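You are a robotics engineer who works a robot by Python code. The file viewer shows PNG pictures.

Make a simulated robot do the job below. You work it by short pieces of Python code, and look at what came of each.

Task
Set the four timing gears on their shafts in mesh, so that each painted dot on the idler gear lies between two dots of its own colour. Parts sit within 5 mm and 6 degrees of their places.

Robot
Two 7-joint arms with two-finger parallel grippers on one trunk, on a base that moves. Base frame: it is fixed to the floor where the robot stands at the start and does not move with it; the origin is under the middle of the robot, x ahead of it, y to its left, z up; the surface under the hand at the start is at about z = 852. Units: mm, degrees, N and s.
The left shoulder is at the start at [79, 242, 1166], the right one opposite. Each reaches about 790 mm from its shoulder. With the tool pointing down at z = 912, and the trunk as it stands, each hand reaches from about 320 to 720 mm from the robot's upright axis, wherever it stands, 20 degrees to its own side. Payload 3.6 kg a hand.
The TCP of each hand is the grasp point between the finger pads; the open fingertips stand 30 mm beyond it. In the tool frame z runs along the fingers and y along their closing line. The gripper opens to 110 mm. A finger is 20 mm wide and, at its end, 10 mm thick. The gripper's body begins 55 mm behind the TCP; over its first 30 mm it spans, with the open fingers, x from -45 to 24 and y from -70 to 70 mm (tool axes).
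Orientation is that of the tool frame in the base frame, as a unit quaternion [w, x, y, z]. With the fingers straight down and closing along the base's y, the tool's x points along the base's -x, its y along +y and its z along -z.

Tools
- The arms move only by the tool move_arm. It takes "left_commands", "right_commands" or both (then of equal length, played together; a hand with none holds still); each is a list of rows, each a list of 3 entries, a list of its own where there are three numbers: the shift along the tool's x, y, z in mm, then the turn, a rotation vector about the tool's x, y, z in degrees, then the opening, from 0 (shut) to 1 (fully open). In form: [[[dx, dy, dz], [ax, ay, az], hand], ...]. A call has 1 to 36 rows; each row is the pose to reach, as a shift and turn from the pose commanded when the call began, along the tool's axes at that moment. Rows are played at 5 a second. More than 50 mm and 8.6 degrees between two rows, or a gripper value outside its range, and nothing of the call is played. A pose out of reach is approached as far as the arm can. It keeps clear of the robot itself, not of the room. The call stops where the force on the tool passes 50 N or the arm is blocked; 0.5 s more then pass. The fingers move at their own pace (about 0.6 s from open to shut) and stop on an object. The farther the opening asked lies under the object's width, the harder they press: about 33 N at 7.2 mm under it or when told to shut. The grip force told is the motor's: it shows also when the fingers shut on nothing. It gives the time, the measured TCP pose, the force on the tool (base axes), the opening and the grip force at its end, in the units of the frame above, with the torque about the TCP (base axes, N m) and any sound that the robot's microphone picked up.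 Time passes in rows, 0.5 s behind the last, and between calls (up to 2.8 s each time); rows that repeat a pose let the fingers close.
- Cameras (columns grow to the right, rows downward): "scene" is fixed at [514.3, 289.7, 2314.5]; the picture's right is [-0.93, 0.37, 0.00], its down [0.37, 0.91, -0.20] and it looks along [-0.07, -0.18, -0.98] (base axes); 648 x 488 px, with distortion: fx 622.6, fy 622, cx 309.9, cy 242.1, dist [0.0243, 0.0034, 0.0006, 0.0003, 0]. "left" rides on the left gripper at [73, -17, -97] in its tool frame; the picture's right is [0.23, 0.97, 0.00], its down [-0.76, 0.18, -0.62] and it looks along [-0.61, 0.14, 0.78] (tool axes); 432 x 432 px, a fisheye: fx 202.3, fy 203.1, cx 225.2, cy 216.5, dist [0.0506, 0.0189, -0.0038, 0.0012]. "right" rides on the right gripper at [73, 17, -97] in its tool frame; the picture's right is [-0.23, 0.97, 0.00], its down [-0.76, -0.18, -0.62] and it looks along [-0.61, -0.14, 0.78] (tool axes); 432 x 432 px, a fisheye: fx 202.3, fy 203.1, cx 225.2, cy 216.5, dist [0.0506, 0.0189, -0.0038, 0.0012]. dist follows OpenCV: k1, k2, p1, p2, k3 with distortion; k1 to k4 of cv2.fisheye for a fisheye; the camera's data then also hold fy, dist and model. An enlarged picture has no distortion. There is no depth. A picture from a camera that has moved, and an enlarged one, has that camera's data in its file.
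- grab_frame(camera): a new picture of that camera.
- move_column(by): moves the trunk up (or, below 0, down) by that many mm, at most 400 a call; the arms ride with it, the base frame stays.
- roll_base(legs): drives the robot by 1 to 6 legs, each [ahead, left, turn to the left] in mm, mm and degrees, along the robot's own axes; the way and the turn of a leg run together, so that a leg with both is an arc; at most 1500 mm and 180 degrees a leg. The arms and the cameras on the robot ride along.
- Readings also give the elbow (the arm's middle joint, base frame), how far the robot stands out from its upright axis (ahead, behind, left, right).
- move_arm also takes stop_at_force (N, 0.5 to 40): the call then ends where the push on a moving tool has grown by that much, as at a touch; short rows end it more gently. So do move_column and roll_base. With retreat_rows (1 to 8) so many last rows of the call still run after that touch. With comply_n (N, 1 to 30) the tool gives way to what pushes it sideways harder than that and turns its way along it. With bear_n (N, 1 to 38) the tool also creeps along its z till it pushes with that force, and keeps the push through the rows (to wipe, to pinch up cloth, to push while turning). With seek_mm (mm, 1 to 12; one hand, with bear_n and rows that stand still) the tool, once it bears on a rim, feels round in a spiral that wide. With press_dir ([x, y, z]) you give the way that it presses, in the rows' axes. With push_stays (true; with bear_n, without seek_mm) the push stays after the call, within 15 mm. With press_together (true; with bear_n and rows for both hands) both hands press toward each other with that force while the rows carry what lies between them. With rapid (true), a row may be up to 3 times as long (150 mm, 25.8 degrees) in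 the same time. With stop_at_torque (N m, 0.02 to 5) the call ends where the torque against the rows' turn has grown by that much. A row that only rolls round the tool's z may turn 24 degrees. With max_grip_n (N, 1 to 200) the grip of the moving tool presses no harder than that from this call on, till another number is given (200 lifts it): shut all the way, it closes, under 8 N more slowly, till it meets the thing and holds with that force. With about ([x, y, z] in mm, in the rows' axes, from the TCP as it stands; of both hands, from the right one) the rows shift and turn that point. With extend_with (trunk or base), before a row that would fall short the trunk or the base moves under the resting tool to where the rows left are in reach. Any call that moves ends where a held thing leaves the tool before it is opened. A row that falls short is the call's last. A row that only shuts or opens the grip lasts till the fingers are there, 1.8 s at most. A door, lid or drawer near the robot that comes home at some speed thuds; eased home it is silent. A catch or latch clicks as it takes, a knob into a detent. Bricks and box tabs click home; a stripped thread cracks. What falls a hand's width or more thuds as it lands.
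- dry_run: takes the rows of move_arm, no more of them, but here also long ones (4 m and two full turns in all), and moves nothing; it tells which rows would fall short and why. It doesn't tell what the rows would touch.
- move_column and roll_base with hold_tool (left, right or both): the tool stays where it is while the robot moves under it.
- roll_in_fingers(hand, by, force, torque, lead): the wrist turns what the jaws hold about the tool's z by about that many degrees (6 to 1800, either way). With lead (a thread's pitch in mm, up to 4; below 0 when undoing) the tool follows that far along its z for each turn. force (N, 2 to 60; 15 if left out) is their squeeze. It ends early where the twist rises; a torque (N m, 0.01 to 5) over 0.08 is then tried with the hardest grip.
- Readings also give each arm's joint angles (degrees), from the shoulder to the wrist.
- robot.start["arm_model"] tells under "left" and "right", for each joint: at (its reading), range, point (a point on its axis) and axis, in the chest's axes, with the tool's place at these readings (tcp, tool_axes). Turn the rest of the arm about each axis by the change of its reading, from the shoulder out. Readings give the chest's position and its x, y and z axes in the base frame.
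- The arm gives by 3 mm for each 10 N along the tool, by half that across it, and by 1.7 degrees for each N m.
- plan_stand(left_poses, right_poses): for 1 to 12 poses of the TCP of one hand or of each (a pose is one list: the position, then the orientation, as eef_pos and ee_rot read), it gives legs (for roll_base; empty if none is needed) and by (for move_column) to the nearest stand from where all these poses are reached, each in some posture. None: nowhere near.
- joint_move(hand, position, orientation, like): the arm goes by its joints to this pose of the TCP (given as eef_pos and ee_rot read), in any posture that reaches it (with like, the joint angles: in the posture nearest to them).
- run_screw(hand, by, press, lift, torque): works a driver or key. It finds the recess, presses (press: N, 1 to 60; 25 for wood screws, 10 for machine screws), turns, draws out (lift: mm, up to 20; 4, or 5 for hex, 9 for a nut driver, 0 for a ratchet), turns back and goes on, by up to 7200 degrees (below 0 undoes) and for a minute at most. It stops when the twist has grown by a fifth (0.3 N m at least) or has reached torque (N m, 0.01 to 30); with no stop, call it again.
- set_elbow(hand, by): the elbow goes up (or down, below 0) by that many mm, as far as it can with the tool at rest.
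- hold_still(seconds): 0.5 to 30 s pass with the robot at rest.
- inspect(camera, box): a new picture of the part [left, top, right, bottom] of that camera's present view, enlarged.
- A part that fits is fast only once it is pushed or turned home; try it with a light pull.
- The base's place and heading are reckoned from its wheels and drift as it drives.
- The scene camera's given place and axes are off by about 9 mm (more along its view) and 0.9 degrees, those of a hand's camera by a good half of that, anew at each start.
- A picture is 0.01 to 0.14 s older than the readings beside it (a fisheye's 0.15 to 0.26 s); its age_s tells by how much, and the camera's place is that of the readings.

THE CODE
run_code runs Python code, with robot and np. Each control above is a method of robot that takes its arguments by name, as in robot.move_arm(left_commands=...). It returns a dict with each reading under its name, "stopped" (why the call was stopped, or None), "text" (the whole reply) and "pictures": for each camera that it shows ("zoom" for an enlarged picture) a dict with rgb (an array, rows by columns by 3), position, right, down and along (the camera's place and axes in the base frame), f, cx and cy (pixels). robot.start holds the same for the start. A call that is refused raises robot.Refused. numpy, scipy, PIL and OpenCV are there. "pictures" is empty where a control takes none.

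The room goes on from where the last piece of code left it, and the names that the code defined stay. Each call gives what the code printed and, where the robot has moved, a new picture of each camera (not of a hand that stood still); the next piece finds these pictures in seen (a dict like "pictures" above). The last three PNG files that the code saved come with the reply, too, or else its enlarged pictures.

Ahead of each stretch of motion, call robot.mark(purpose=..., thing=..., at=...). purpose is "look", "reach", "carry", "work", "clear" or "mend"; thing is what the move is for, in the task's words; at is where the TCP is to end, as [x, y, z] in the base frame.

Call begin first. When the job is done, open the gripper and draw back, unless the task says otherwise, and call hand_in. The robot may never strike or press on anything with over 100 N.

Request:
begin()

```text
The code runs in /workdir/runs/start0.
t: 0.0
left_eef_pos: [405.8, 217.8, 1170.6]
left_ee_rot: [0.0, -0.002, 1.0, 0.0]
left_wrist_force: [1.1, 0.7, -0.3]
left_torque: [-0.01, 0.0, 0.01]
left_finger_gap: 110.1
left_grasp_force: 0.0
left_joint angles: [134.9, 49.6, -95.7, 112.7, 163.7, -125.5, 109.0]
left_elbow: [261.8, 460.3, 1293.8]
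right_eef_pos: [392.9, -120.6, 1164.0]
right_ee_rot: [0.0, 0.0, 1.0, 0.001]
right_wrist_force: [0.1, -0.8, 0.5]
right_torque: [0.01, -0.03, -0.03]
right_finger_gap: 110.0
right_grasp_force: 0.1
right_joint angles: [135.6, 34.3, -96.4, 111.7, -94.2, 113.0, -140.7]
right_elbow: [300.9, -391.3, 1326.1]
trunk travel left (down, up): [-282.0, 481.0]
robot x, y, heading: [-2.3, -1.6, -0.1]
stands out: [461.0, 270.0, 526.0, 456.0]
chest position: [60.0, 0.5, 1170.5]
chest axes: [[0.9864, 0.0, -0.1643], [0.0, 1.0, 0.0], [0.1643, 0.0, 0.9864]]
at 0 s; pictures: scene, right, left
```

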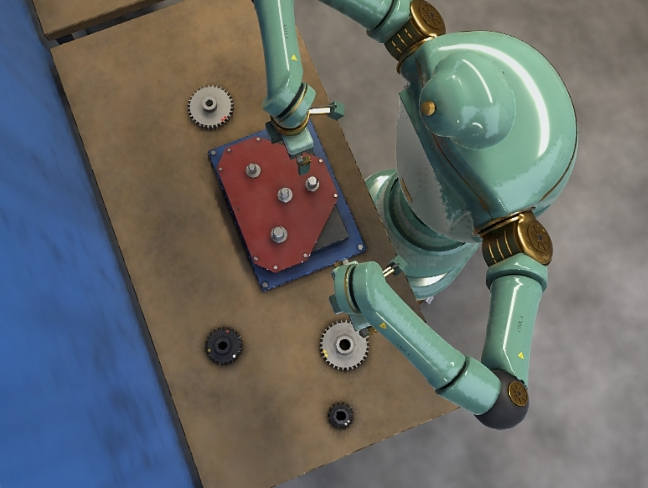

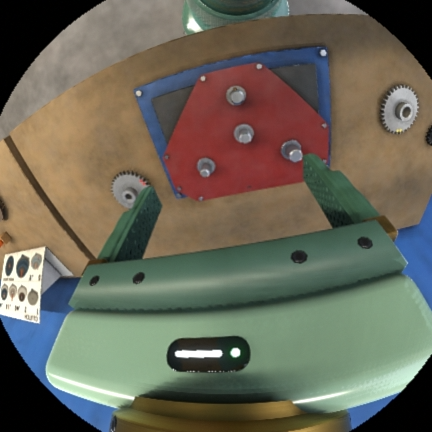

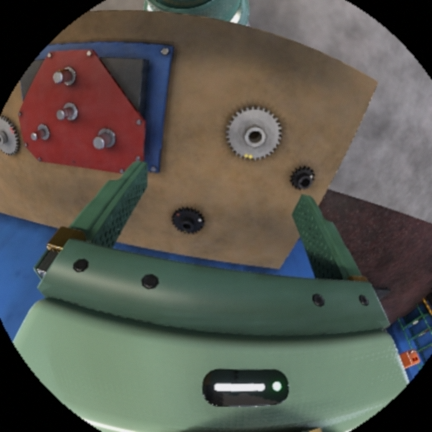

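```python
import numpy as np, cv2
from PIL import Image
print(robot.start.keys())
for k,v in robot.start['pictures'].items():
    print(k,{a:(b if a!='rgb' else b.shape) for a,b in v.items()})
print(robot.start['arm_model'])
r=robot.inspect(camera='scene',box=[200,120,380,300])
print(r['text'])
print({a:(b if a!='rgb' else b.shape) for a,b in r['pictures']['zoom'].items()})
```

```text
dict_keys(['stopped', 'text', 't', 'left_eef_pos', 'left_ee_rot', 'left_wrist_force', 'left_torque', 'left_finger_gap', 'left_grasp_force', 'left_joint angles', 'left_elbow', 'right_eef_pos', 'right_ee_rot', 'right_wrist_force', 'right_torque', 'right_finger_gap', 'right_grasp_force', 'right_joint angles', 'right_elbow', 'trunk travel left (down, up)', 'robot x, y, heading', 'stands out', 'chest position', 'chest axes', 'pictures', 'arm_model'])
scene {'position': array([ 514.3,  289.7, 2314.5]), 'right': array([-0.9273,  0.3742,  0.    ]), 'down': array([ 0.367 ,  0.9094, -0.1959]), 'along': array([-0.0733, -0.1817, -0.9806]), 'f': 622.6, 'cx': 309.9, 'cy': 242.1, 'fy': 622.0, 'dist': array([0.0243, 0.0034, 0.0006, 0.0003, 0.    ]), 'model': 'radial', 'age_s': 0.091, 'rgb': (488, 648, 3)}
right {'position': array([ 322.2, -103.1, 1259.7]), 'right': array([ 0.228 ,  0.9737, -0.    ]), 'down': array([ 0.7619, -0.1783,  0.6226]), 'along': array([ 0.6062, -0.1419, -0.7826]), 'f': 202.3, 'cx': 225.2, 'cy': 216.5, 'fy': 203.1, 'dist': array([ 0.0506,  0.0189, -0.0038,  0.0012]), 'model': 'fisheye', 'age_s': 0.231, 'rgb': (432, 432, 3)}
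left {'position': array([ 332.7,  202.1, 1268.1]), 'right': array([-0.2286,  0.9735, -0.0012]), 'down': array([0.7608, 0.1794, 0.6236]), 'along': array([ 0.6074,  0.1416, -0.7817]), 'f': 202.3, 'cx': 225.2, 'cy': 216.5, 'fy': 203.1, 'dist': array([ 0.0506,  0.0189, -0.0038,  0.0012]), 'model': 'fisheye', 'age_s': 0.185, 'rgb': (432, 432, 3)}
{'left': {'at': [134.94, 49.64, -95.71, 112.72, 163.74, -125.49, 108.97], 'range': [[-66.0, 170.0], [-23.0, 147.0], [-147.0, 147.0], [2.0, 144.0], [-164.0, 164.0], [-164.0, 164.0], [-172.0, 172.0]], 'point': [[19.7, 173.7, 0.1], [19.7, 241.7, 0.1], [62.6, 313.0, 42.9], [180.4, 460.6, 156.4], [234.8, 391.9, 197.2], [309.8, 217.9, 246.7], [318.8, 217.9, 192.4]], 'axis': [[0.0, -1.0, 0.0], [-0.7065, 0.0, 0.7077], [-0.4583, -0.7619, -0.4576], [0.6494, 0.0645, -0.7577], [-0.3827, 0.8887, -0.2524], [-0.8906, 0.2809, 0.3578], [-0.1652, 0.0005, 0.9863]], 'slides': [False, False, False, False, False, False, False], 'tcp': [341.1, 217.8, 59.3], 'tool_axes': [[-0.9863, -0.001, -0.1652], [-0.0009, 1.0, -0.0007], [0.1652, -0.0005, -0.9863]]}, 'right': {'at': [135.64, 34.32, -96.43, 111.69, -94.2, 113.03, -140.71], 'range': [[-66.0, 170.0], [-23.0, 147.0], [-147.0, 147.0], [2.0, 144.0], [-164.0, 164.0], [-164.0, 164.0], [-172.0, 172.0]], 'point': [[19.7, -173.7, 0.1], [19.7, -241.7, 0.1], [73.7, -294.5, 55.4], [213.5, -393.7, 193.8], [255.0, -310.7, 220.8], [299.0, -120.5, 236.7], [308.0, -120.5, 182.4]], 'axis': [[0.0, -1.0, 0.0], [0.7152, 0.0, -0.6989], [0.5773, -0.5638, 0.5907], [-0.6666, 0.0924, 0.7397], [0.2249, 0.971, 0.0814], [-0.459, 0.6703, -0.5832], [0.164, 0.0002, -0.9865]], 'slides': [False, False, False, False, False, False, False], 'tcp': [330.2, -120.5, 49.3], 'tool_axes': [[-0.9865, -0.0001, -0.164], [-0.0001, 1.0, 0.0002], [0.164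, 0.0002, -0.9865]]}}
2.71 times; it has an f, cx and cy of its own
{'position': array([ 514.3,  289.7, 2314.5]), 'right': array([-0.9273,  0.3742,  0.    ]), 'down': array([ 0.367 ,  0.9094, -0.1959]), 'along': array([-0.0733, -0.1817, -0.9806]), 'f': 1686.3, 'cx': 377.8, 'cy': 330.6, 'age_s': 0.091, 'rgb': (488, 648, 3)}
at 0 s; pictures: 002_zoom.png
```

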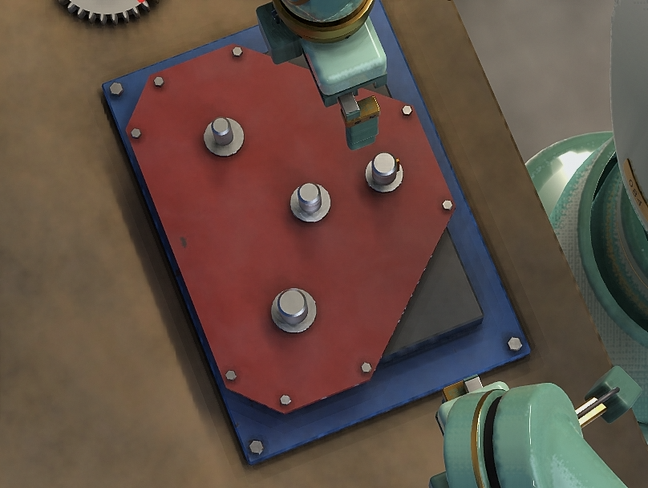

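```python
Z={}
def zoom(cam,cx,cy,h,name=None):
    r=robot.inspect(camera=cam,box=[int(cx-h),int(cy-h),int(cx+h),int(cy+h)])
    p=r['pictures']['zoom']
    if name: Z[name]=p
    return p
def tile(ps,fn,n=2,s=1):
    ims=[p['rgb'] if isinstance(p,dict) else p for p in ps]
    h=max(i.shape[0] for i in ims); w=max(i.shape[1] for i in ims)
    rows=(len(ims)+n-1)//n
    o=np.zeros((rows*h,n*w,3),np.uint8)
    for k,i in enumerate(ims):
        o[(k//n)*h:(k//n)*h+i.shape[0],(k%n)*w:(k%n)*w+i.shape[1]]=i
    if s!=1: o=cv2.resize(o,None,fx=s,fy=s,interpolation=cv2.INTER_CUBIC)
    Image.fromarray(o).save(fn)
ps=[zoom('scene',211,106,32,'sA'),zoom('scene',224,346,32,'sB'),zoom('scene',344,345,32,'sC'),zoom('scene',341,415,32,'sD')]
tile(ps,'gears.png')
ps=[zoom('scene',253,170,24,'s1'),zoom('scene',285,194,24,'s2'),zoom('scene',312,184,24,'s3'),zoom('scene',279,234,24,'s4')]
tile(ps,'shafts.png')
for p in ps: print(p['f'],p['cx'],p['cy'],p['rgb'].shape)
```

```text
6317.0 901.4 976.0 (488, 648, 3)
6328.0 577.1 733.0 (488, 648, 3)
6317.0 302.7 833.5 (488, 648, 3)
6328.0 638.2 326.1 (488, 648, 3)
at 0 s; pictures: gears.png, shafts.png
```

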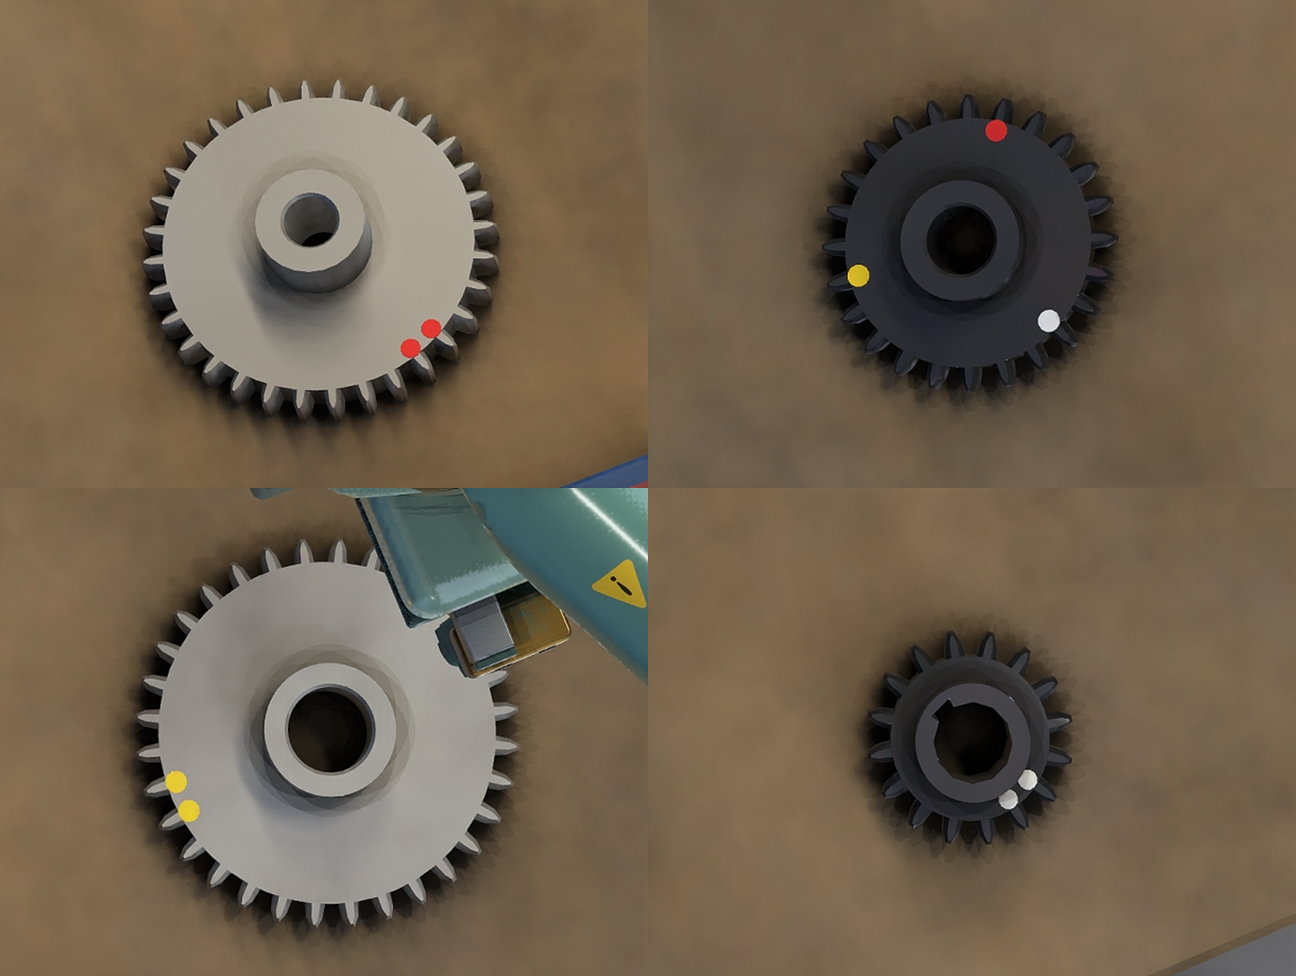

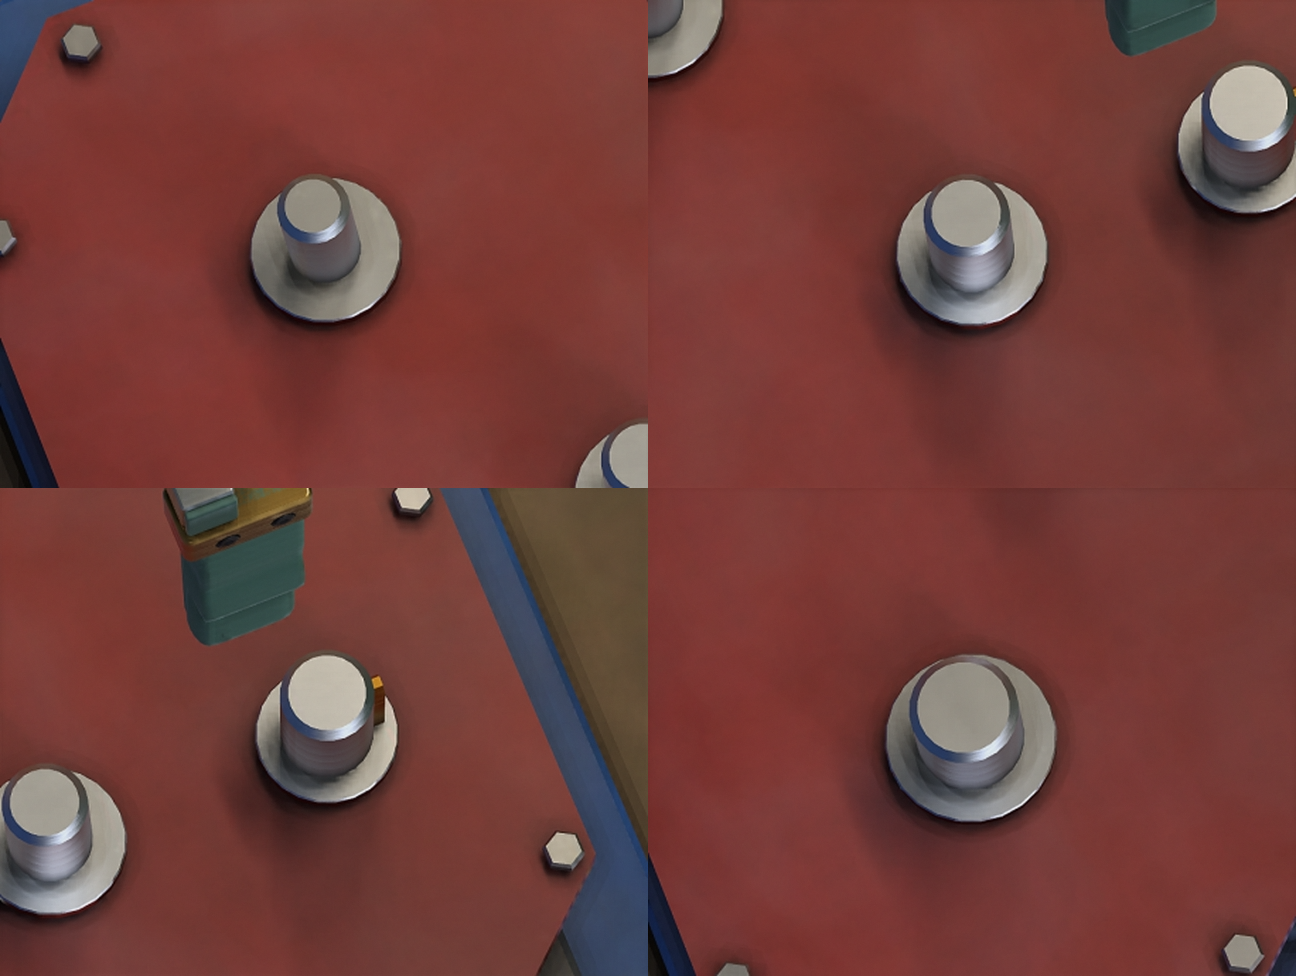

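```python
ps=[zoom('right',245,130,70,'rplate'),zoom('right',131,190,30,'rA'),zoom('right',400,108,30,'rC'),zoom('left',70,110,60,'lplate'),zoom('left',255,133,40,'lC'),zoom('left',303,178,25,'lD')]
tile(ps,'hand.png',n=3)
ps=[zoom('left',188,220,25,'lB'),zoom('right',236,96,20,'r3'),zoom('right',244,134,20,'r2'),zoom('right',206,167,20,'r1'),zoom('right',292,150,20,'r4'),zoom('right',25,285,40)]
tile(ps,'hand2.png',n=3)
for p in ps: print(p['f'],p['cx'],p['cy'],p['rgb'].shape,p['along'])
```

```text
Traceback (most recent call last):
  File "code3", line 4, in <module>
    ps=[zoom('left',188,220,25,'lB'),zoom('right',236,96,20,'r3'),zoom('right',244,134,20,'r2'),zoom('right',206,167,20,'r1'),zoom('right',292,150,20,'r4'),zoom('right',25,285,40)]
                                                                                                                                                            ~~~~^^^^^^^^^^^^^^^^^^^
  File "code2", line 4, in zoom
    r=robot.inspect(camera=cam,box=[int(cx-h),int(cy-h),int(cx+h),int(cy+h)])
Refused: -15 is not a number from 0 to 432
at 0 s; pictures: hand.png
```

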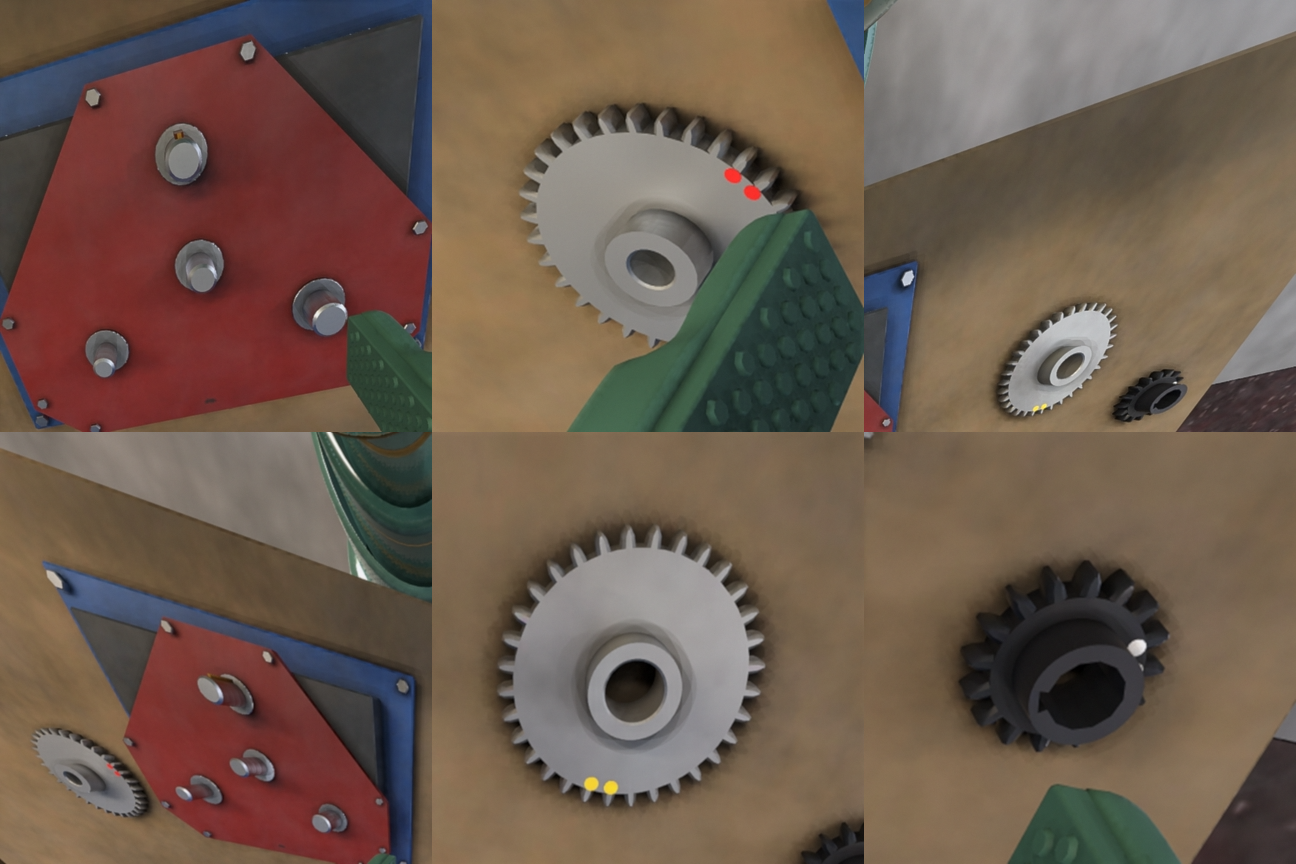

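```python
ps=[Z['r3'],Z['r2'],Z['r1'],Z['r4'],Z['lB'],zoom('right',30,285,30)]
tile(ps,'hand2.png',n=3)
for p in ps: print(p['f'],p['cx'],p['cy'],p['rgb'].shape,p['along'],p['right'])
ps=[zoom('left',64,77,16,'l3'),zoom('left',67,113,16,'l2'),zoom('left',40,133,16,'l1'),zoom('left',104,140,16,'l4')]
tile(ps,'hand3.png',n=2)
for p in ps: print(p['f'],p['cx'],p['cy'],p['rgb'].shape,p['along'],p['right'])
```

```text
1583.1 117.1 1273.8 (432, 432, 3) [ 0.6062 -0.1419 -0.7826] [ 0.228   0.9737 -0.    ]
1611.6 52.7 913.3 (432, 432, 3) [ 0.6062 -0.1419 -0.7826] [ 0.228   0.9737 -0.    ]
1611.6 375.5 622.1 (432, 432, 3) [ 0.6062 -0.1419 -0.7826] [ 0.228   0.9737 -0.    ]
1611.6 -361.3 788.6 (432, 432, 3) [ 0.6062 -0.1419 -0.7826] [ 0.228   0.9737 -0.    ]
1611.6 520.1 186.7 (432, 432, 3) [ 0.6074  0.1416 -0.7817] [-0.2286  0.9735 -0.0012]
502.2 941.5 -48.4 (432, 432, 3) [ 0.6062 -0.1419 -0.7826] [ 0.228   0.9737 -0.    ]
966.5 1351.1 1195.9 (432, 432, 3) [ 0.6074  0.1416 -0.7817] [-0.2286  0.9735 -0.0012]
1183.4 1457.6 1028.5 (432, 432, 3) [ 0.6074  0.1416 -0.7817] [-0.2286  0.9735 -0.0012]
1012.9 1525.2 808.9 (432, 432, 3) [ 0.6074  0.1416 -0.7817] [-0.2286  0.9735 -0.0012]
1611.6 1353.1 933.7 (432, 432, 3) [ 0.6074  0.1416 -0.7817] [-0.2286  0.9735 -0.0012]
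at 0 s; pictures: hand2.png, hand3.png
```

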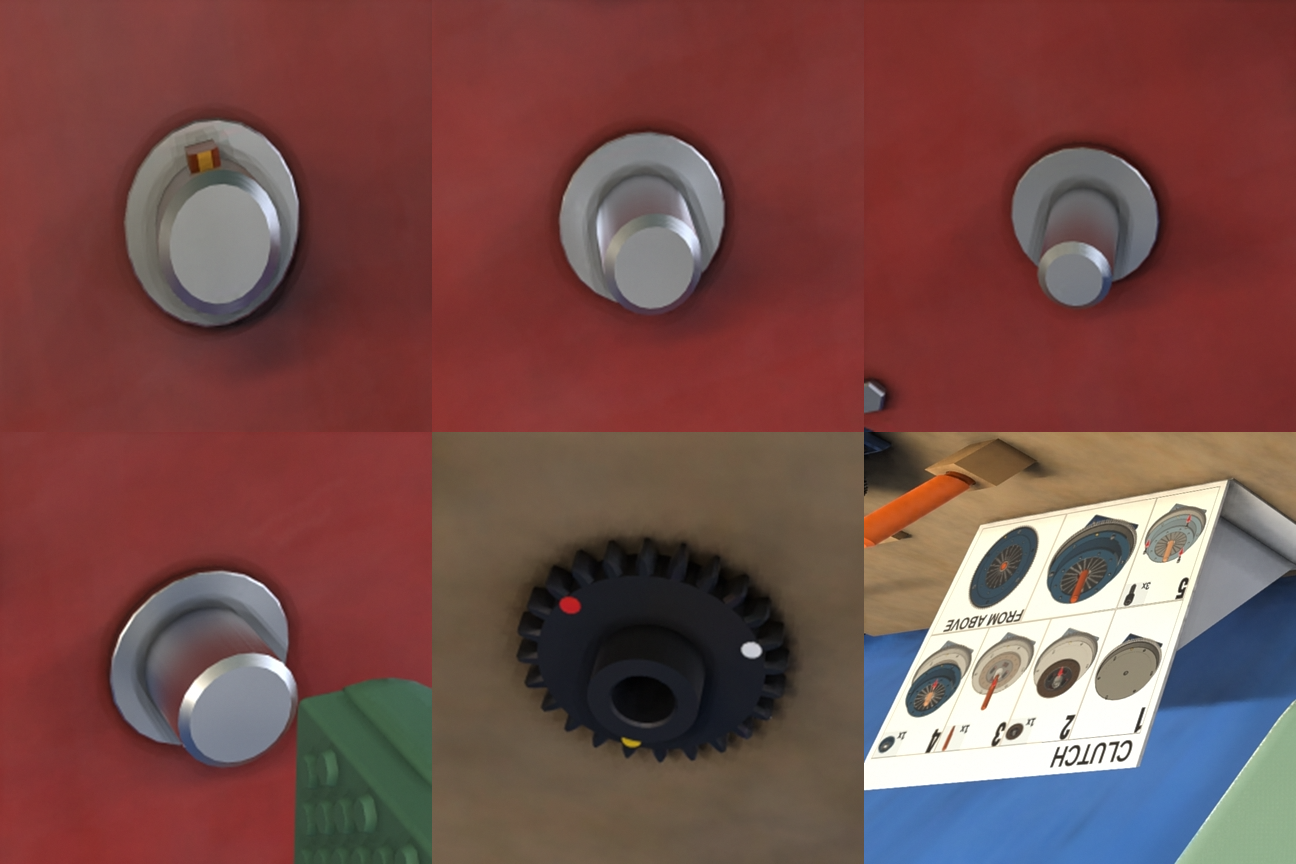

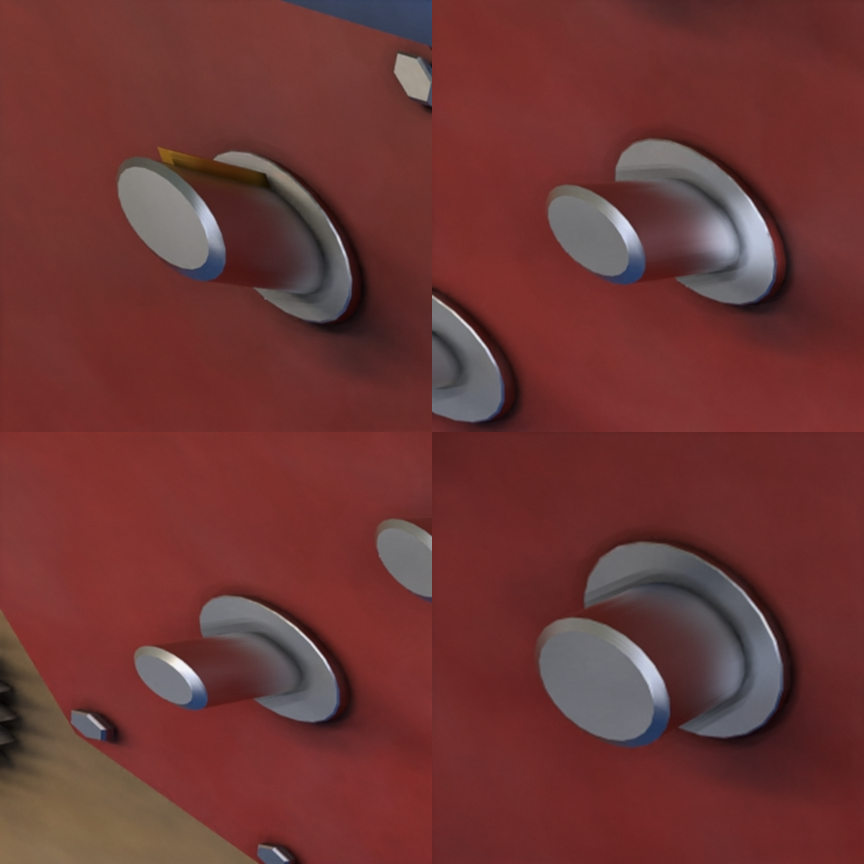

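```python
from scipy.spatial.transform import Rotation as Rot
from scipy.optimize import least_squares
def camR(p):
    R=np.array([p['right'],p['down'],p['along']],float).T
    u,_,vt=np.linalg.svd(R); return u@vt
def ray(p,u,v):
    d=np.array([(u-p['cx'])/p['f'],(v-p['cy'])/p['f'],1.0]); d=camR(p)@d
    return np.array(p['position'],float),d/np.linalg.norm(d)
def proj(p,X):
    X=np.atleast_2d(X); c=(X-p['position'])@camR(p)
    return np.stack([p['f']*c[:,0]/c[:,2]+p['cx'],p['f']*c[:,1]/c[:,2]+p['cy']],1)
def onz(p,u,v,z):
    o,d=ray(p,u,v); return o+d*(z-o[2])/d[2]
def tri(obs):
    A=np.zeros((3,3));b=np.zeros(3);rs=[]
    for p,u,v in obs:
        o,d=ray(p,u,v);M=np.eye(3)-np.outer(d,d);A+=M;b+=M@o;rs.append((o,M))
    X=np.linalg.solve(A,b)
    return X,[np.linalg.norm(M@(X-o)) for o,M in rs]
np.set_printoptions(precision=2,suppress=True,linewidth=150)
O={
's1t':[('s1',314,207),('r1',1075-864,280),('l1',164,678-432)],
's1c':[('s1',326,250),('r1',1085-864,215),('l1',269,660-432)],
's2t':[('s2',318,214),('r2',654-432,268),('l2',588-432,235)],
's2c':[('s2',324,253),('r2',642-432,218),('l2',696-432,222)],
's3t':[('s3',327,204),('r3',220,244),('l3',163,218)],
's3c':[('s3',327,246),('r3',212,223),('l3',282,238)],
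's4t':[('s4',315,219),('r4',240,716-432),('l4',594-432,679-432)],
's4c':[('s4',323,250),('r4',200,658-432),('l4',683-432,640-432)],
'Ah':[('sA',310,220),('rA',651-432,268)],
'Ar1':[('sA',431,328),('rA',733-432,176)],
'Ar2':[('sA',410,348),('rA',752-432,192)],
'Bh':[('sB',961-648,239),('lB',643-432,699-432)],
'Br':[('sB',996-648,131),('lB',570-432,605-432)],
'Bw':[('sB',1048-648,321),('lB',751-432,650-432)],
'Ch':[('sC',330,729-488),('lC',635-432,691-432),('rC',1073-864,362)],
'Cy1':[('sC',176,781-488),('lC',591-432,784-432),('rC',1036-864,409)],
'Cy2':[('sC',189,811-488),('lC',611-432,788-432),('rC',1045-864,407)],
'Dh':[('sD',971-648,740-488),('lD',1082-864,697-432),('rC',1169-864,398)],
'Dw':[('sD',1028-648,780-488),('lD',1137-864,648-432)],
}
for k,v in O.items():
    X,e=tri([(Z[n],a,b) for n,a,b in v]); 
    s=''
    if len(v)==3:
        X2,e2=tri([(Z[n],a,b) for n,a,b in v[1:]]); s=f'{X2} {np.array(e2)}'
    print(k,X,np.array(e),s)
```

```text
s1t [ 473.24 -177.15  934.34] [6.73 1.9  6.39] [ 477.28 -176.83  929.71] [2.85 2.85]
s1c [ 473.08 -177.16  902.49] [6.59 2.39 6.71] [ 476.83 -176.67  897.89] [3.48 3.48]
s2t [425.16 -94.15 934.73] [6.25 1.2  5.99] [428.47 -92.99 930.3 ] [2.39 2.39]
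s2c [424.9  -93.95 902.6 ] [6.13 1.37 6.05] [428.06 -92.8  897.99] [2.62 2.62]
s3t [356.35 -94.56 934.27] [6.6  1.72 5.51] [358.93 -92.8  931.3 ] [2.05 2.05]
s3c [356.2  -94.34 900.92] [6.72 1.71 5.58] [358.79 -92.59 897.6 ] [2.03 2.03]
s4t [472.81 -10.95 935.18] [5.82 0.31 6.03] [477.16  -9.24 929.27] [1.76 1.76]
s4c [472.75 -10.44 903.55] [5.91 1.01 6.58] [477.19  -8.77 896.91] [2.53 2.53]
Ah [ 507.68 -390.66  874.26] [4.31 4.31] 
Ar1 [ 483.62 -346.63  861.43] [4.36 4.36] 
Ar2 [ 492.2  -343.25  860.5 ] [4.21 4.21] 
Bh [678.96 178.34 891.8 ] [5.64 5.64] 
Br [660.32 150.99 875.07] [5.75 5.75] 
Bw [664.72 208.95 876.6 ] [5.23 5.23] 
Ch [424.84 278.01 881.15] [4.53 7.18 3.29] [429.23 287.01 868.37] [2.72 2.72]
Cy1 [474.21 274.38 865.02] [5.18 7.3  4.05] [481.95 284.44 849.15] [1.05 1.05]
Cy2 [473.77 283.95 866.12] [4.95 7.06 4.01] [481.34 294.22 850.46] [0.89 0.89]
Dh [493.26 417.47 883.03] [3.49 7.1  4.88] [502.69 435.82 864.24] [2.05 2.05]
Dw [479.05 432.01 883.82] [1.05 1.05]
at 0 s; pictures: none, as the robot has not moved
```

```python
for k,p in Z.items():
    p['cam']={'s':'scene','l':'left','r':'right'}[k[0]]
CAL={'scene':np.zeros(6),'left':np.zeros(6),'right':np.zeros(6)}
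def fix(p,cal=None):
    c=(cal or CAL)[p['cam']]
    R=camR(p); R2=R@Rot.from_rotvec(np.radians(c[3:])).as_matrix()
    q=dict(p); q['position']=np.array(p['position'])+R@c[:3]; q['right'],q['down'],q['along']=R2.T
    return q
SIG={'scene':np.array([5,5,9,.55,.55,.55]),'left':np.array([3,3,3,.33,.33,.33]),'right':np.array([3,3,3,.33,.33,.33])}
names=list(O)
X0=np.array([tri([(Z[n],a,b) for n,a,b in O[k]])[0] for k in names])
def res(x):
    cal={'scene':x[:6],'left':x[6:12],'right':x[12:18]}
    P=dict(zip(names,x[18:].reshape(-1,3)))
    r=[]
    for c in cal: r+=list(cal[c]/SIG[c])
    for k in names:
        for n,a,b in O[k]:
            r+=list((proj(fix(Z[n],cal),P[k])[0]-[a,b])/1.5)
    for i in '1234':
        r+=list((P[f's{i}t']-P[f's{i}c'])[:2]/0.1)
    for i in '124':
        r.append((P[f's{i}t']-P['s3t'])[2]/0.5); r.append((P[f's{i}c']-P['s3c'])[2]/0.2)
    for k in ['Ar2','Br','Bw','Cy1','Cy2','Dw']: r.append((P[k]-P['Ar1'])[2]/0.3)
    for k in ['Bh','Ch','Dh']: r.append((P[k]-P['Ah'])[2]/0.5)
    return np.array(r)
s=least_squares(res,np.r_[np.zeros(18),X0.ravel()],loss='soft_l1')
x=s.x;print(s.cost,len(s.fun))
CAL={'scene':x[:6],'left':x[6:12],'right':x[12:18]}
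print(CAL)
P=dict(zip(names,x[18:].reshape(-1,3)))
cov=np.linalg.inv(s.jac.T@s.jac);sd=np.sqrt(np.diag(cov))[18:].reshape(-1,3)
for k,d in zip(names,sd): print(k,P[k],d,[np.round(proj(fix(Z[n]),P[k])[0]-[a,b],1) for n,a,b in O[k]])
for i in '134': 
    d=P[f's{i}t']-P['s2t'];print(i,np.linalg.norm(d[:2]),np.degrees(np.arctan2(d[1],d[0])))
```

```text
15.909327611128433 141
{'scene': array([-0.14,  1.14, -2.48, -0.3 , -0.16, -0.03]), 'left': array([-1.46, -1.35,  1.84,  0.23, -0.32,  0.04]), 'right': array([ 0.77,  0.58, -2.38, -0.51,  0.11, -0.17])}
s1t [ 475.82 -175.66  934.33] [3.12 3.15 4.18] [array([-0.7,  0.4]), array([-0.6, -0.6]), array([-0.7, -0.3])]
s1c [ 475.81 -175.68  902.08] [3.12 3.15 4.39] [array([0.3, 0.2]), array([0.1, 1.6]), array([ 2.2, -1.2])]
s2t [427.6  -92.39 934.39] [2.88 2.74 4.16] [array([ 0.4, -0.2]), array([ 0.2, -0.2]), array([-0.2, -0.4])]
s2c [427.57 -92.39 902.04] [2.88 2.74 4.39] [array([ 0.5, -1.3]), array([-0.2,  1.3]), array([1.5, 0.5])]
s3t [358.76 -92.39 934.44] [2.78 2.71 4.16] [array([-0.7,  1.7]), array([ 0.5, -0.2]), array([ 0.1, -0.7])]
s3c [358.76 -92.36 902.03] [2.79 2.71 4.39] [array([-0.8,  0. ]), array([ 0. , -0.3]), array([-2.5,  0.2])]
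s4t [475.69  -9.1  934.45] [2.97 2.55 4.16] [array([ 0.6, -0.3]), array([ 0.5, -1.7]), array([0.3, 5. ])]
s4c [475.69  -9.07 902.03] [2.97 2.56 4.39] [array([ 0.2, -1.7]), array([-1.3,  0.5]), array([0.4, 0.1])]
Ah [ 513.3  -386.58  876.99] [3.69 4.61 4.7 ] [array([ 0.3, -0.2]), array([0.2, 0.5])]
Ar1 [ 489.94 -344.68  859.89] [3.55 4.31 4.82] [array([-0.4,  0.2]), array([-0.2, -0.5])]
Ar2 [ 498.45 -340.86  859.88] [3.57 4.29 4.82] [array([ 0.2, -0.2]), array([0.2, 0.2])]
Bh [688.25 178.54 876.94] [4.08 3.07 4.71] [array([0.4, 0.5]), array([-0.7,  0.2])]
Br [669.16 150.66 859.88] [3.98 2.98 4.82] [array([0.2, 0.2]), array([-0.2,  0.1])]
Bw [674.45 209.8  859.87] [4.04 3.15 4.82] [array([0.2, 0.1]), array([-0.3,  0.2])]
Ch [428.87 280.99 877.02] [3.   3.14 4.71] [array([1. , 0.1]), array([-0.2,  0.3]), array([-0.8,  2.9])]
Cy1 [477.42 277.68 859.89] [3.15 3.18 4.82] [array([-0.6,  0.2]), array([-0.3, -0.5]), array([ 1.1, -1.4])]
Cy2 [477.13 287.44 859.9 ] [3.16 3.23 4.82] [array([-0.5,  0.3]), array([-0.2, -0.5]), array([ 0.3, -1.5])]
Dh [497.71 422.57 877.07] [3.39 4.02 4.7 ] [array([-0.5,  0.2]), array([ 0.1, -0.9]), array([0.4, 0.9])]
Dw [486.09 440.91 859.88] [3.4  4.15 4.82] [array([ 0. , -0.1]), array([0.1, 0.1])]
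1 96.22658947224933 -59.92584309013986
3 68.83673697439184 179.9990616389839
4 96.17464716346221 59.99575876728194
at 0 s; pictures: none, as the robot has not moved
```

```python
def rect(p,c,z,half,s=5,R=None):
    # top-down rectified view on plane z ; image right = +x , up = +y
    n=int(2*half*s); g=(np.arange(n)-(n-1)/2)/s
    X,Y=np.meshgrid(c[0]+g,c[1]-g)
    uv=proj(p,np.c_[X.ravel(),Y.ravel(),np.full(X.size,z)]).astype(np.float32)
    return cv2.remap(p['rgb'],uv[:,0].reshape(n,n),uv[:,1].reshape(n,n),cv2.INTER_CUBIC)
def gam(im,g=0.6): return (255*(im/255.)**g).astype(np.uint8)
ims=[]
for g in 'ABCD':
    im=gam(rect(fix(Z['s'+g]),P[g+'h'],859.9,65,s=5))
    for r in (10,20,30,40,50,60): cv2.circle(im,(325,325),r*5,(0,255,0),1)
    ims.append(im)
tile(ims,'rect.png')
im=gam(rect(fix(Z['sD']),P['Dh'],877,32,s=12),0.5)
im2=gam(rect(fix(Z['lD']),P['Dh'],877,32,s=12),0.45)
tile([im,im2],'rectD.png')
for k in ['Ar1','Ar2','Br','Bw','Cy1','Cy2','Dw']:
    d=P[k]-P[k[0]+'h'];print(k,np.hypot(*d[:2]),np.degrees(np.arctan2(d[1],d[0])))
```

```text
Ar1 47.97341963287682 119.14825795593786
Ar2 48.073005286863925 107.99895764179107
Br 33.79506349166916 -124.40233396723598
Bw 34.168541413402814 113.82091034825233
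Cy1 48.66524733272899 -3.902367857730522
Cy2 48.69052151347744 7.605681542020359
Dw 21.711986921769906 122.36535600986474
at 0 s; pictures: rect.png, rectD.png
```

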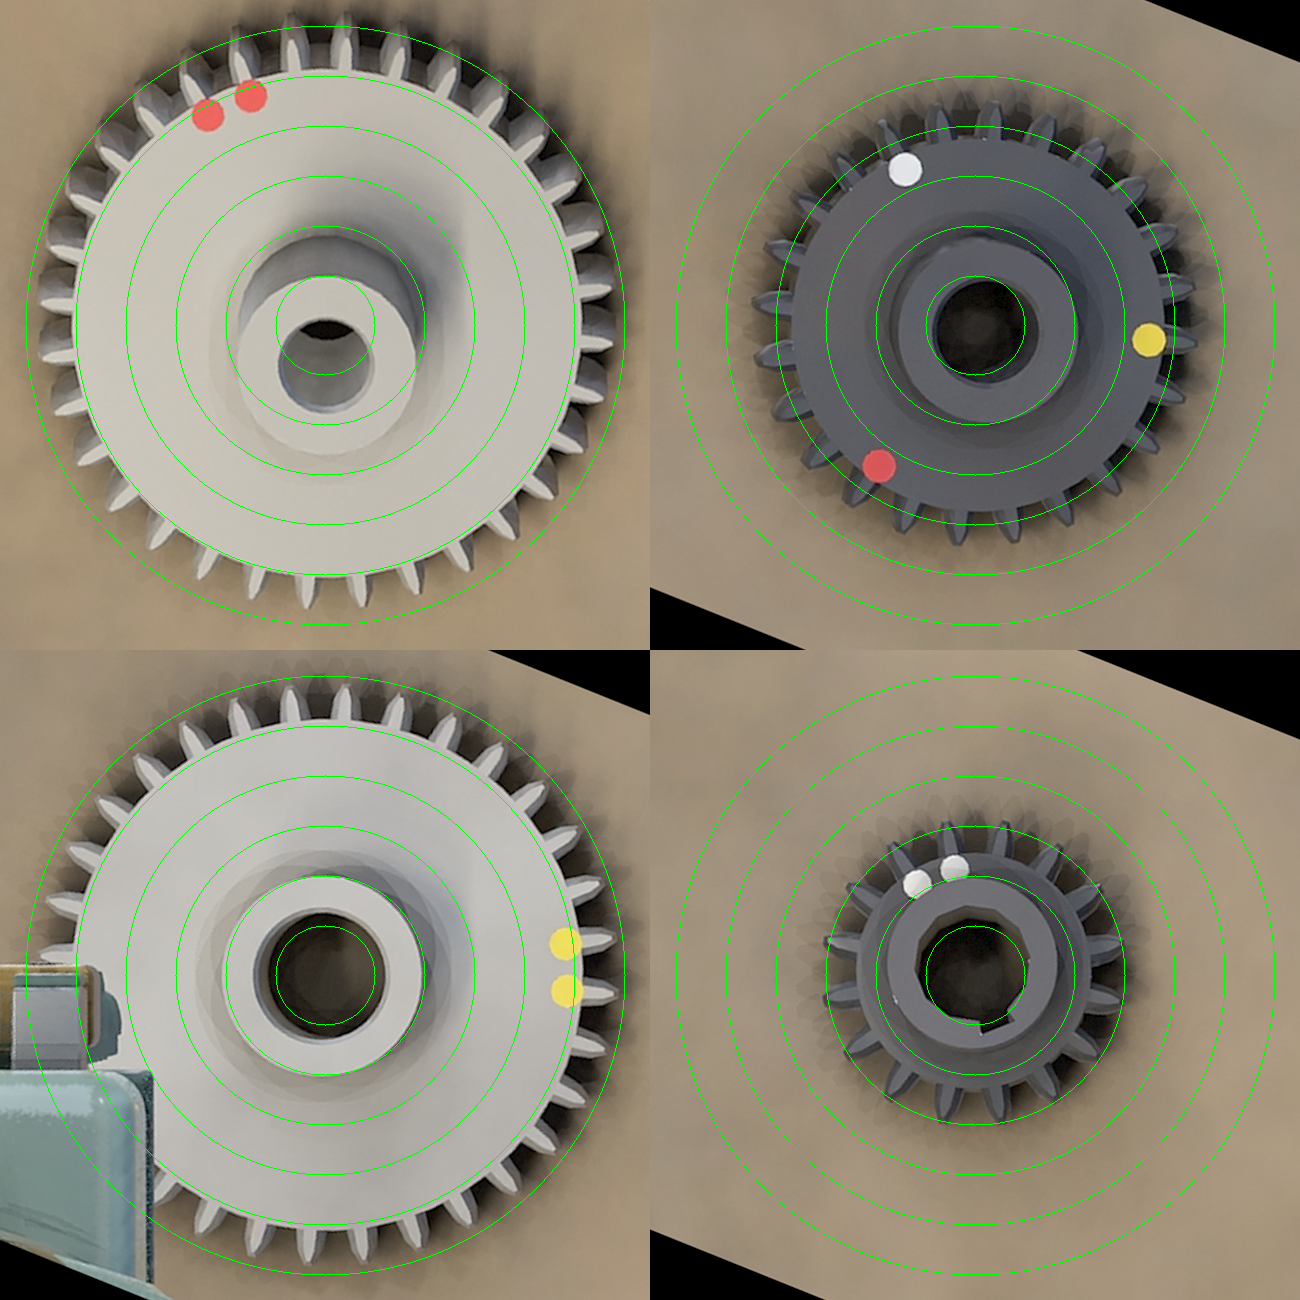

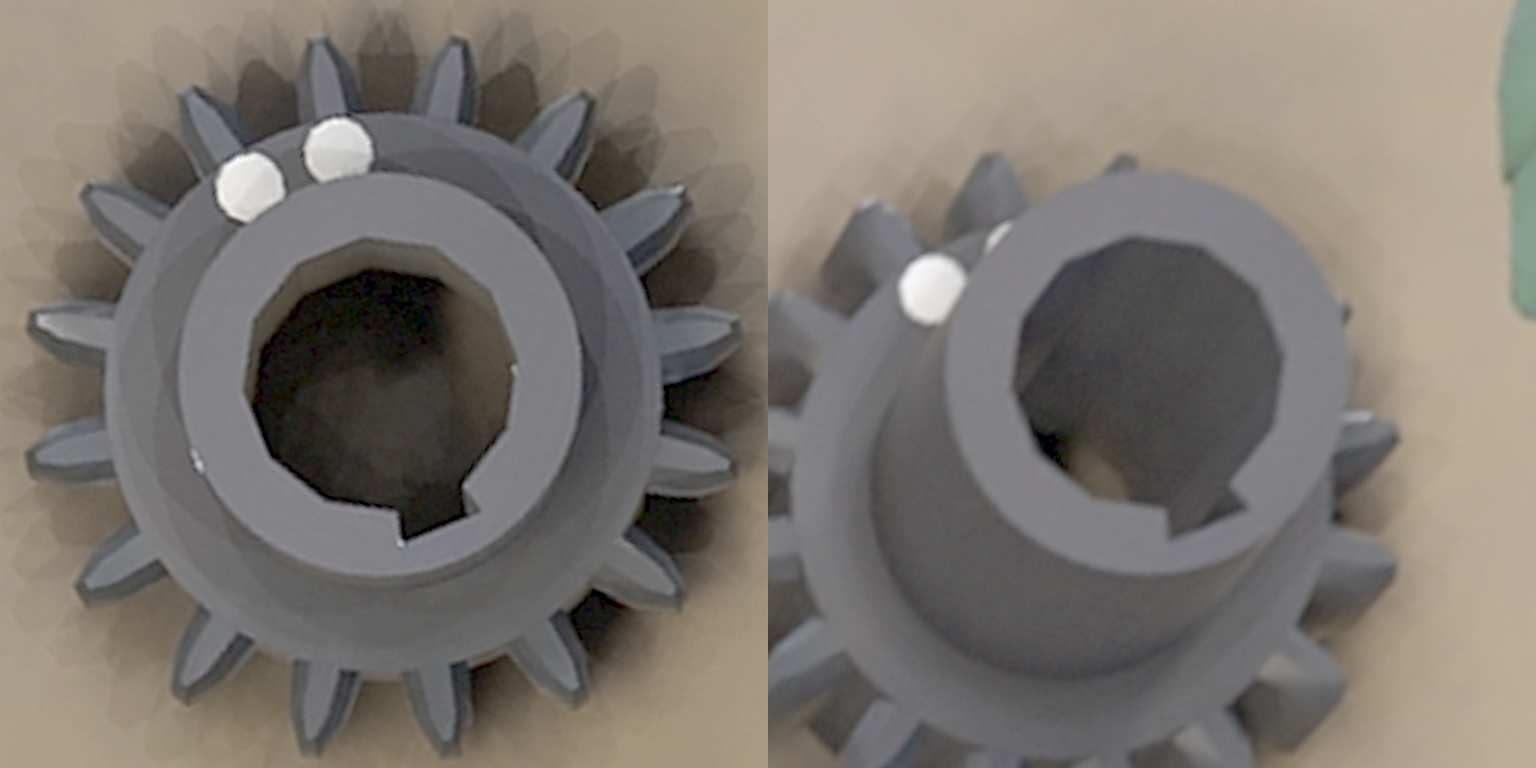

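```python
def q2R(q): return Rot.from_quat([q[1],q[2],q[3],q[0]])
def R2q(R):
    q=R.as_quat(); return [q[3],q[0],q[1],q[2]]
R0=q2R([0,0,1,0])
def Ryaw(y): return Rot.from_euler('z',y,degrees=True)*R0
def yawof(R):
    v=R.apply([0,1,0]); return np.degrees(np.arctan2(-v[0],v[1]))
LAST=robot.start
CMD={h:(np.array(LAST[h+'_eef_pos']),q2R(LAST[h+'_ee_rot']),1.0) for h in ('left','right')}
def torows(h,poses,base=None):
    p0,Rc,_=base or CMD[h]; rows=[]
    for p,R,g in poses:
        rows.append([list(map(float,Rc.inv().apply(np.array(p)-p0))),list(map(float,np.degrees((Rc.inv()*R).as_rotvec()))),float(np.clip(g,0,1))])
    return rows
def dry(h,lst):
    rows=torows(h,[(np.array(p,float),Ryaw(y),0.6) for p,y in lst])
    r=robot.dry_run(**{h+'_commands':rows}); print(h,lst,'\n  ->',r['text'])
    return r
for y0 in (0,25,55):
    dry('left',[([498,422,960],y0),([498,422,894],y0),([498,422,990],y0-10),([359,-92,990],y0-112),([359,-92,935],y0-112)])
```

```text
left [([498, 422, 960], 0), ([498, 422, 894], 0), ([498, 422, 990], -10), ([359, -92, 990], -112), ([359, -92, 935], -112)] 
  -> left hand would fall short: row 4, 5 (row 4: the arm would meet the other arm; short by 98.0 mm and 19.0 degrees; the last pose is in reach with the trunk moved by 50.0 mm; with extend_with the robot looks for a place from which the rows are in reach)
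left [([498, 422, 960], 25), ([498, 422, 894], 25), ([498, 422, 990], 15), ([359, -92, 990], -87), ([359, -92, 935], -87)] 
  -> left hand would fall short: row 4, 5 (row 4: the arm would meet the other arm; short by 98.0 mm and 19.0 degrees; the last pose is in reach with the trunk moved by 50.0 mm; with extend_with the robot looks for a place from which the rows are in reach)
left [([498, 422, 960], 55), ([498, 422, 894], 55), ([498, 422, 990], 45), ([359, -92, 990], -57), ([359, -92, 935], -57)] 
  -> left hand would fall short: row 4, 5 (row 4: the arm would meet the other arm; short by 98.0 mm and 19.0 degrees; the last pose is in reach with the trunk moved by 50.0 mm; with extend_with the robot looks for a place from which the rows are in reach)
at 0 s; pictures: scene
```

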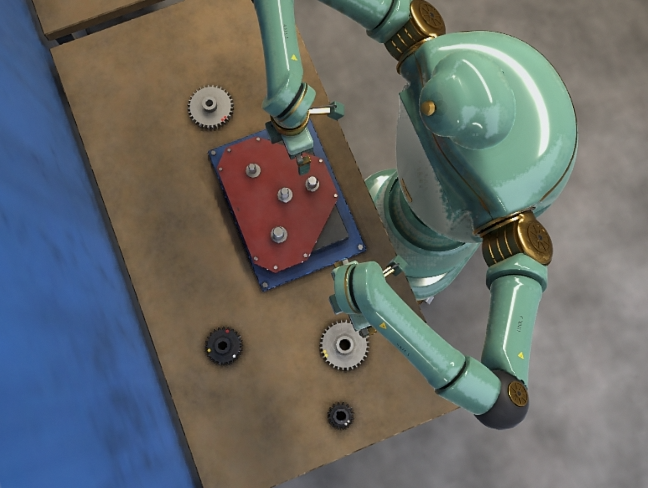

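```python
def dry2(L,Rr):
    n=max(len(L),len(Rr)); L=L+[L[-1]]*(n-len(L)); Rr=Rr+[Rr[-1]]*(n-len(Rr))
    f=lambda h,l: torows(h,[(np.array(p,float),Ryaw(y),0.6) for p,y in l])
    r=robot.dry_run(left_commands=f('left',L),right_commands=f('right',Rr)); print(L,'\n  ->',r['text'])
    return r
RA=[([513,-387,980],0)]
for y0 in (0,25,55):
    r=dry2([([498,422,960],y0),([498,422,894],y0),([498,422,990],y0-10),([359,-92,990],y0-112),([359,-92,935],y0-112)],RA)
print(r.keys())
for y0 in (-65,-30,0):
    r=dry2([([688,178,960],y0),([688,178,894],y0),([688,178,990],y0),([428,-92,990],y0+65),([428,-92,935],y0+65)],RA)
for y0 in (0,30,60):
    r=dry2([([429,281,960],y0),([429,281,894],y0),([429,281,990],y0),([476,-9,990],y0-122),([476,-9,935],y0-122)],RA)
r=dry2([([430,280,1100],0)],[([513,-387,980],0),([513,-387,894],0),([513,-387,990],0),([476,-176,990],7),([476,-176,935],7)])
```

```text
[([498, 422, 960], 0), ([498, 422, 894], 0), ([498, 422, 990], -10), ([359, -92, 990], -112), ([359, -92, 935], -112)] 
  -> right hand would fall short: row 1, 2, 3, 4, 5 (row 1: joint 3, 7 at its end (1 is at the shoulder); short by 33.0 mm and 0.0 degrees; another posture of the arm reaches the last pose; with extend_with the robot looks for a place from which the rows are in reach)
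[([498, 422, 960], 25), ([498, 422, 894], 25), ([498, 422, 990], 15), ([359, -92, 990], -87), ([359, -92, 935], -87)] 
  -> right hand would fall short: row 1, 2, 3, 4, 5 (row 1: joint 3, 7 at its end (1 is at the shoulder); short by 33.0 mm and 0.0 degrees; another posture of the arm reaches the last pose; with extend_with the robot looks for a place from which the rows are in reach)
[([498, 422, 960], 55), ([498, 422, 894], 55), ([498, 422, 990], 45), ([359, -92, 990], -57), ([359, -92, 935], -57)] 
  -> right hand would fall short: row 1, 2, 3, 4, 5 (row 1: joint 3, 7 at its end (1 is at the shoulder); short by 33.0 mm and 0.0 degrees; another posture of the arm reaches the last pose; with extend_with the robot looks for a place from which the rows are in reach)
dict_keys(['stopped', 'text', 'right hand would fall short', 'pictures'])
[([688, 178, 960], -65), ([688, 178, 894], -65), ([688, 178, 990], -65), ([428, -92, 990], 0), ([428, -92, 935], 0)] 
  -> left hand would fall short: row 1, 2, 3 (row 1: the arm is stretched; short by 11.0 mm and 2.0 degrees; the last pose is in reach with the trunk moved by 50.0 mm; with extend_with the robot looks for a place from which the rows are in reach)
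right hand would fall short: row 1, 2, 3, 4, 5 (row 1: joint 7 at its end (1 is at the shoulder); short by 34.0 mm and 0.0 degrees; another posture of the arm reaches the last pose; with extend_with the robot looks for a place from which the rows are in reach)
[([688, 178, 960], -30), ([688, 178, 894], -30), ([688, 178, 990], -30), ([428, -92, 990], 35), ([428, -92, 935], 35)] 
  -> left hand would fall short: row 1, 2, 3 (row 1: the arm is stretched; short by 11.0 mm and 1.0 degrees; the last pose is in reach with the trunk moved by 50.0 mm; with extend_with the robot looks for a place from which the rows are in reach)
right hand would fall short: row 1, 2, 3, 4, 5 (row 1: joint 7 at its end (1 is at the shoulder); short by 34.0 mm and 0.0 degrees; another posture of the arm reaches the last pose; with extend_with the robot looks for a place from which the rows are in reach)
[([688, 178, 960], 0), ([688, 178, 894], 0), ([688, 178, 990], 0), ([428, -92, 990], 65), ([428, -92, 935], 65)] 
  -> left hand would fall short: row 1, 2, 3 (row 1: the arm is stretched; short by 11.0 mm and 0.0 degrees; the last pose is in reach with the trunk moved by 50.0 mm; with extend_with the robot looks for a place from which the rows are in reach)
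right hand would fall short: row 1, 2, 3, 4, 5 (row 1: joint 7 at its end (1 is at the shoulder); short by 34.0 mm and 0.0 degrees; another posture of the arm reaches the last pose; with extend_with the robot looks for a place from which the rows are in reach)
[([429, 281, 960], 0), ([429, 281, 894], 0), ([429, 281, 990], 0), ([476, -9, 990], -122), ([476, -9, 935], -122)] 
  -> right hand would fall short: row 1, 2, 3, 4, 5 (row 1: joint 3, 7 at its end (1 is at the shoulder); short by 33.0 mm and 0.0 degrees; another posture of the arm reaches the last pose; with extend_with the robot looks for a place from which the rows are in reach)
[([429, 281, 960], 30), ([429, 281, 894], 30), ([429, 281, 990], 30), ([476, -9, 990], -92), ([476, -9, 935], -92)] 
  -> right hand would fall short: row 1, 2, 3, 4, 5 (row 1: joint 3, 7 at its end (1 is at the shoulder); short by 33.0 mm and 0.0 degrees; another posture of the arm reaches the last pose; with extend_with the robot looks for a place from which the rows are in reach)
[([429, 281, 960], 60), ([429, 281, 894], 60), ([429, 281, 990], 60), ([476, -9, 990], -62), ([476, -9, 935], -62)] 
  -> right hand would fall short: row 1, 2, 3, 4, 5 (row 1: joint 3, 7 at its end (1 is at the shoulder); short by 33.0 mm and 0.0 degrees; another posture of the arm reaches the last pose; with extend_with the robot looks for a place from which the rows are in reach)
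[([430, 280, 1100], 0), ([430, 280, 1100], 0), ([430, 280, 1100], 0), ([430, 280, 1100], 0), ([430, 280, 1100], 0)] 
  -> right hand would fall short: row 1, 2, 3 (row 1: joint 3, 7 at its end (1 is at the shoulder); short by 33.0 mm and 0.0 degrees; another posture of the arm reaches the last pose; with extend_with the robot looks for a place from which the rows are in reach)
at 0 s; pictures: scene
```

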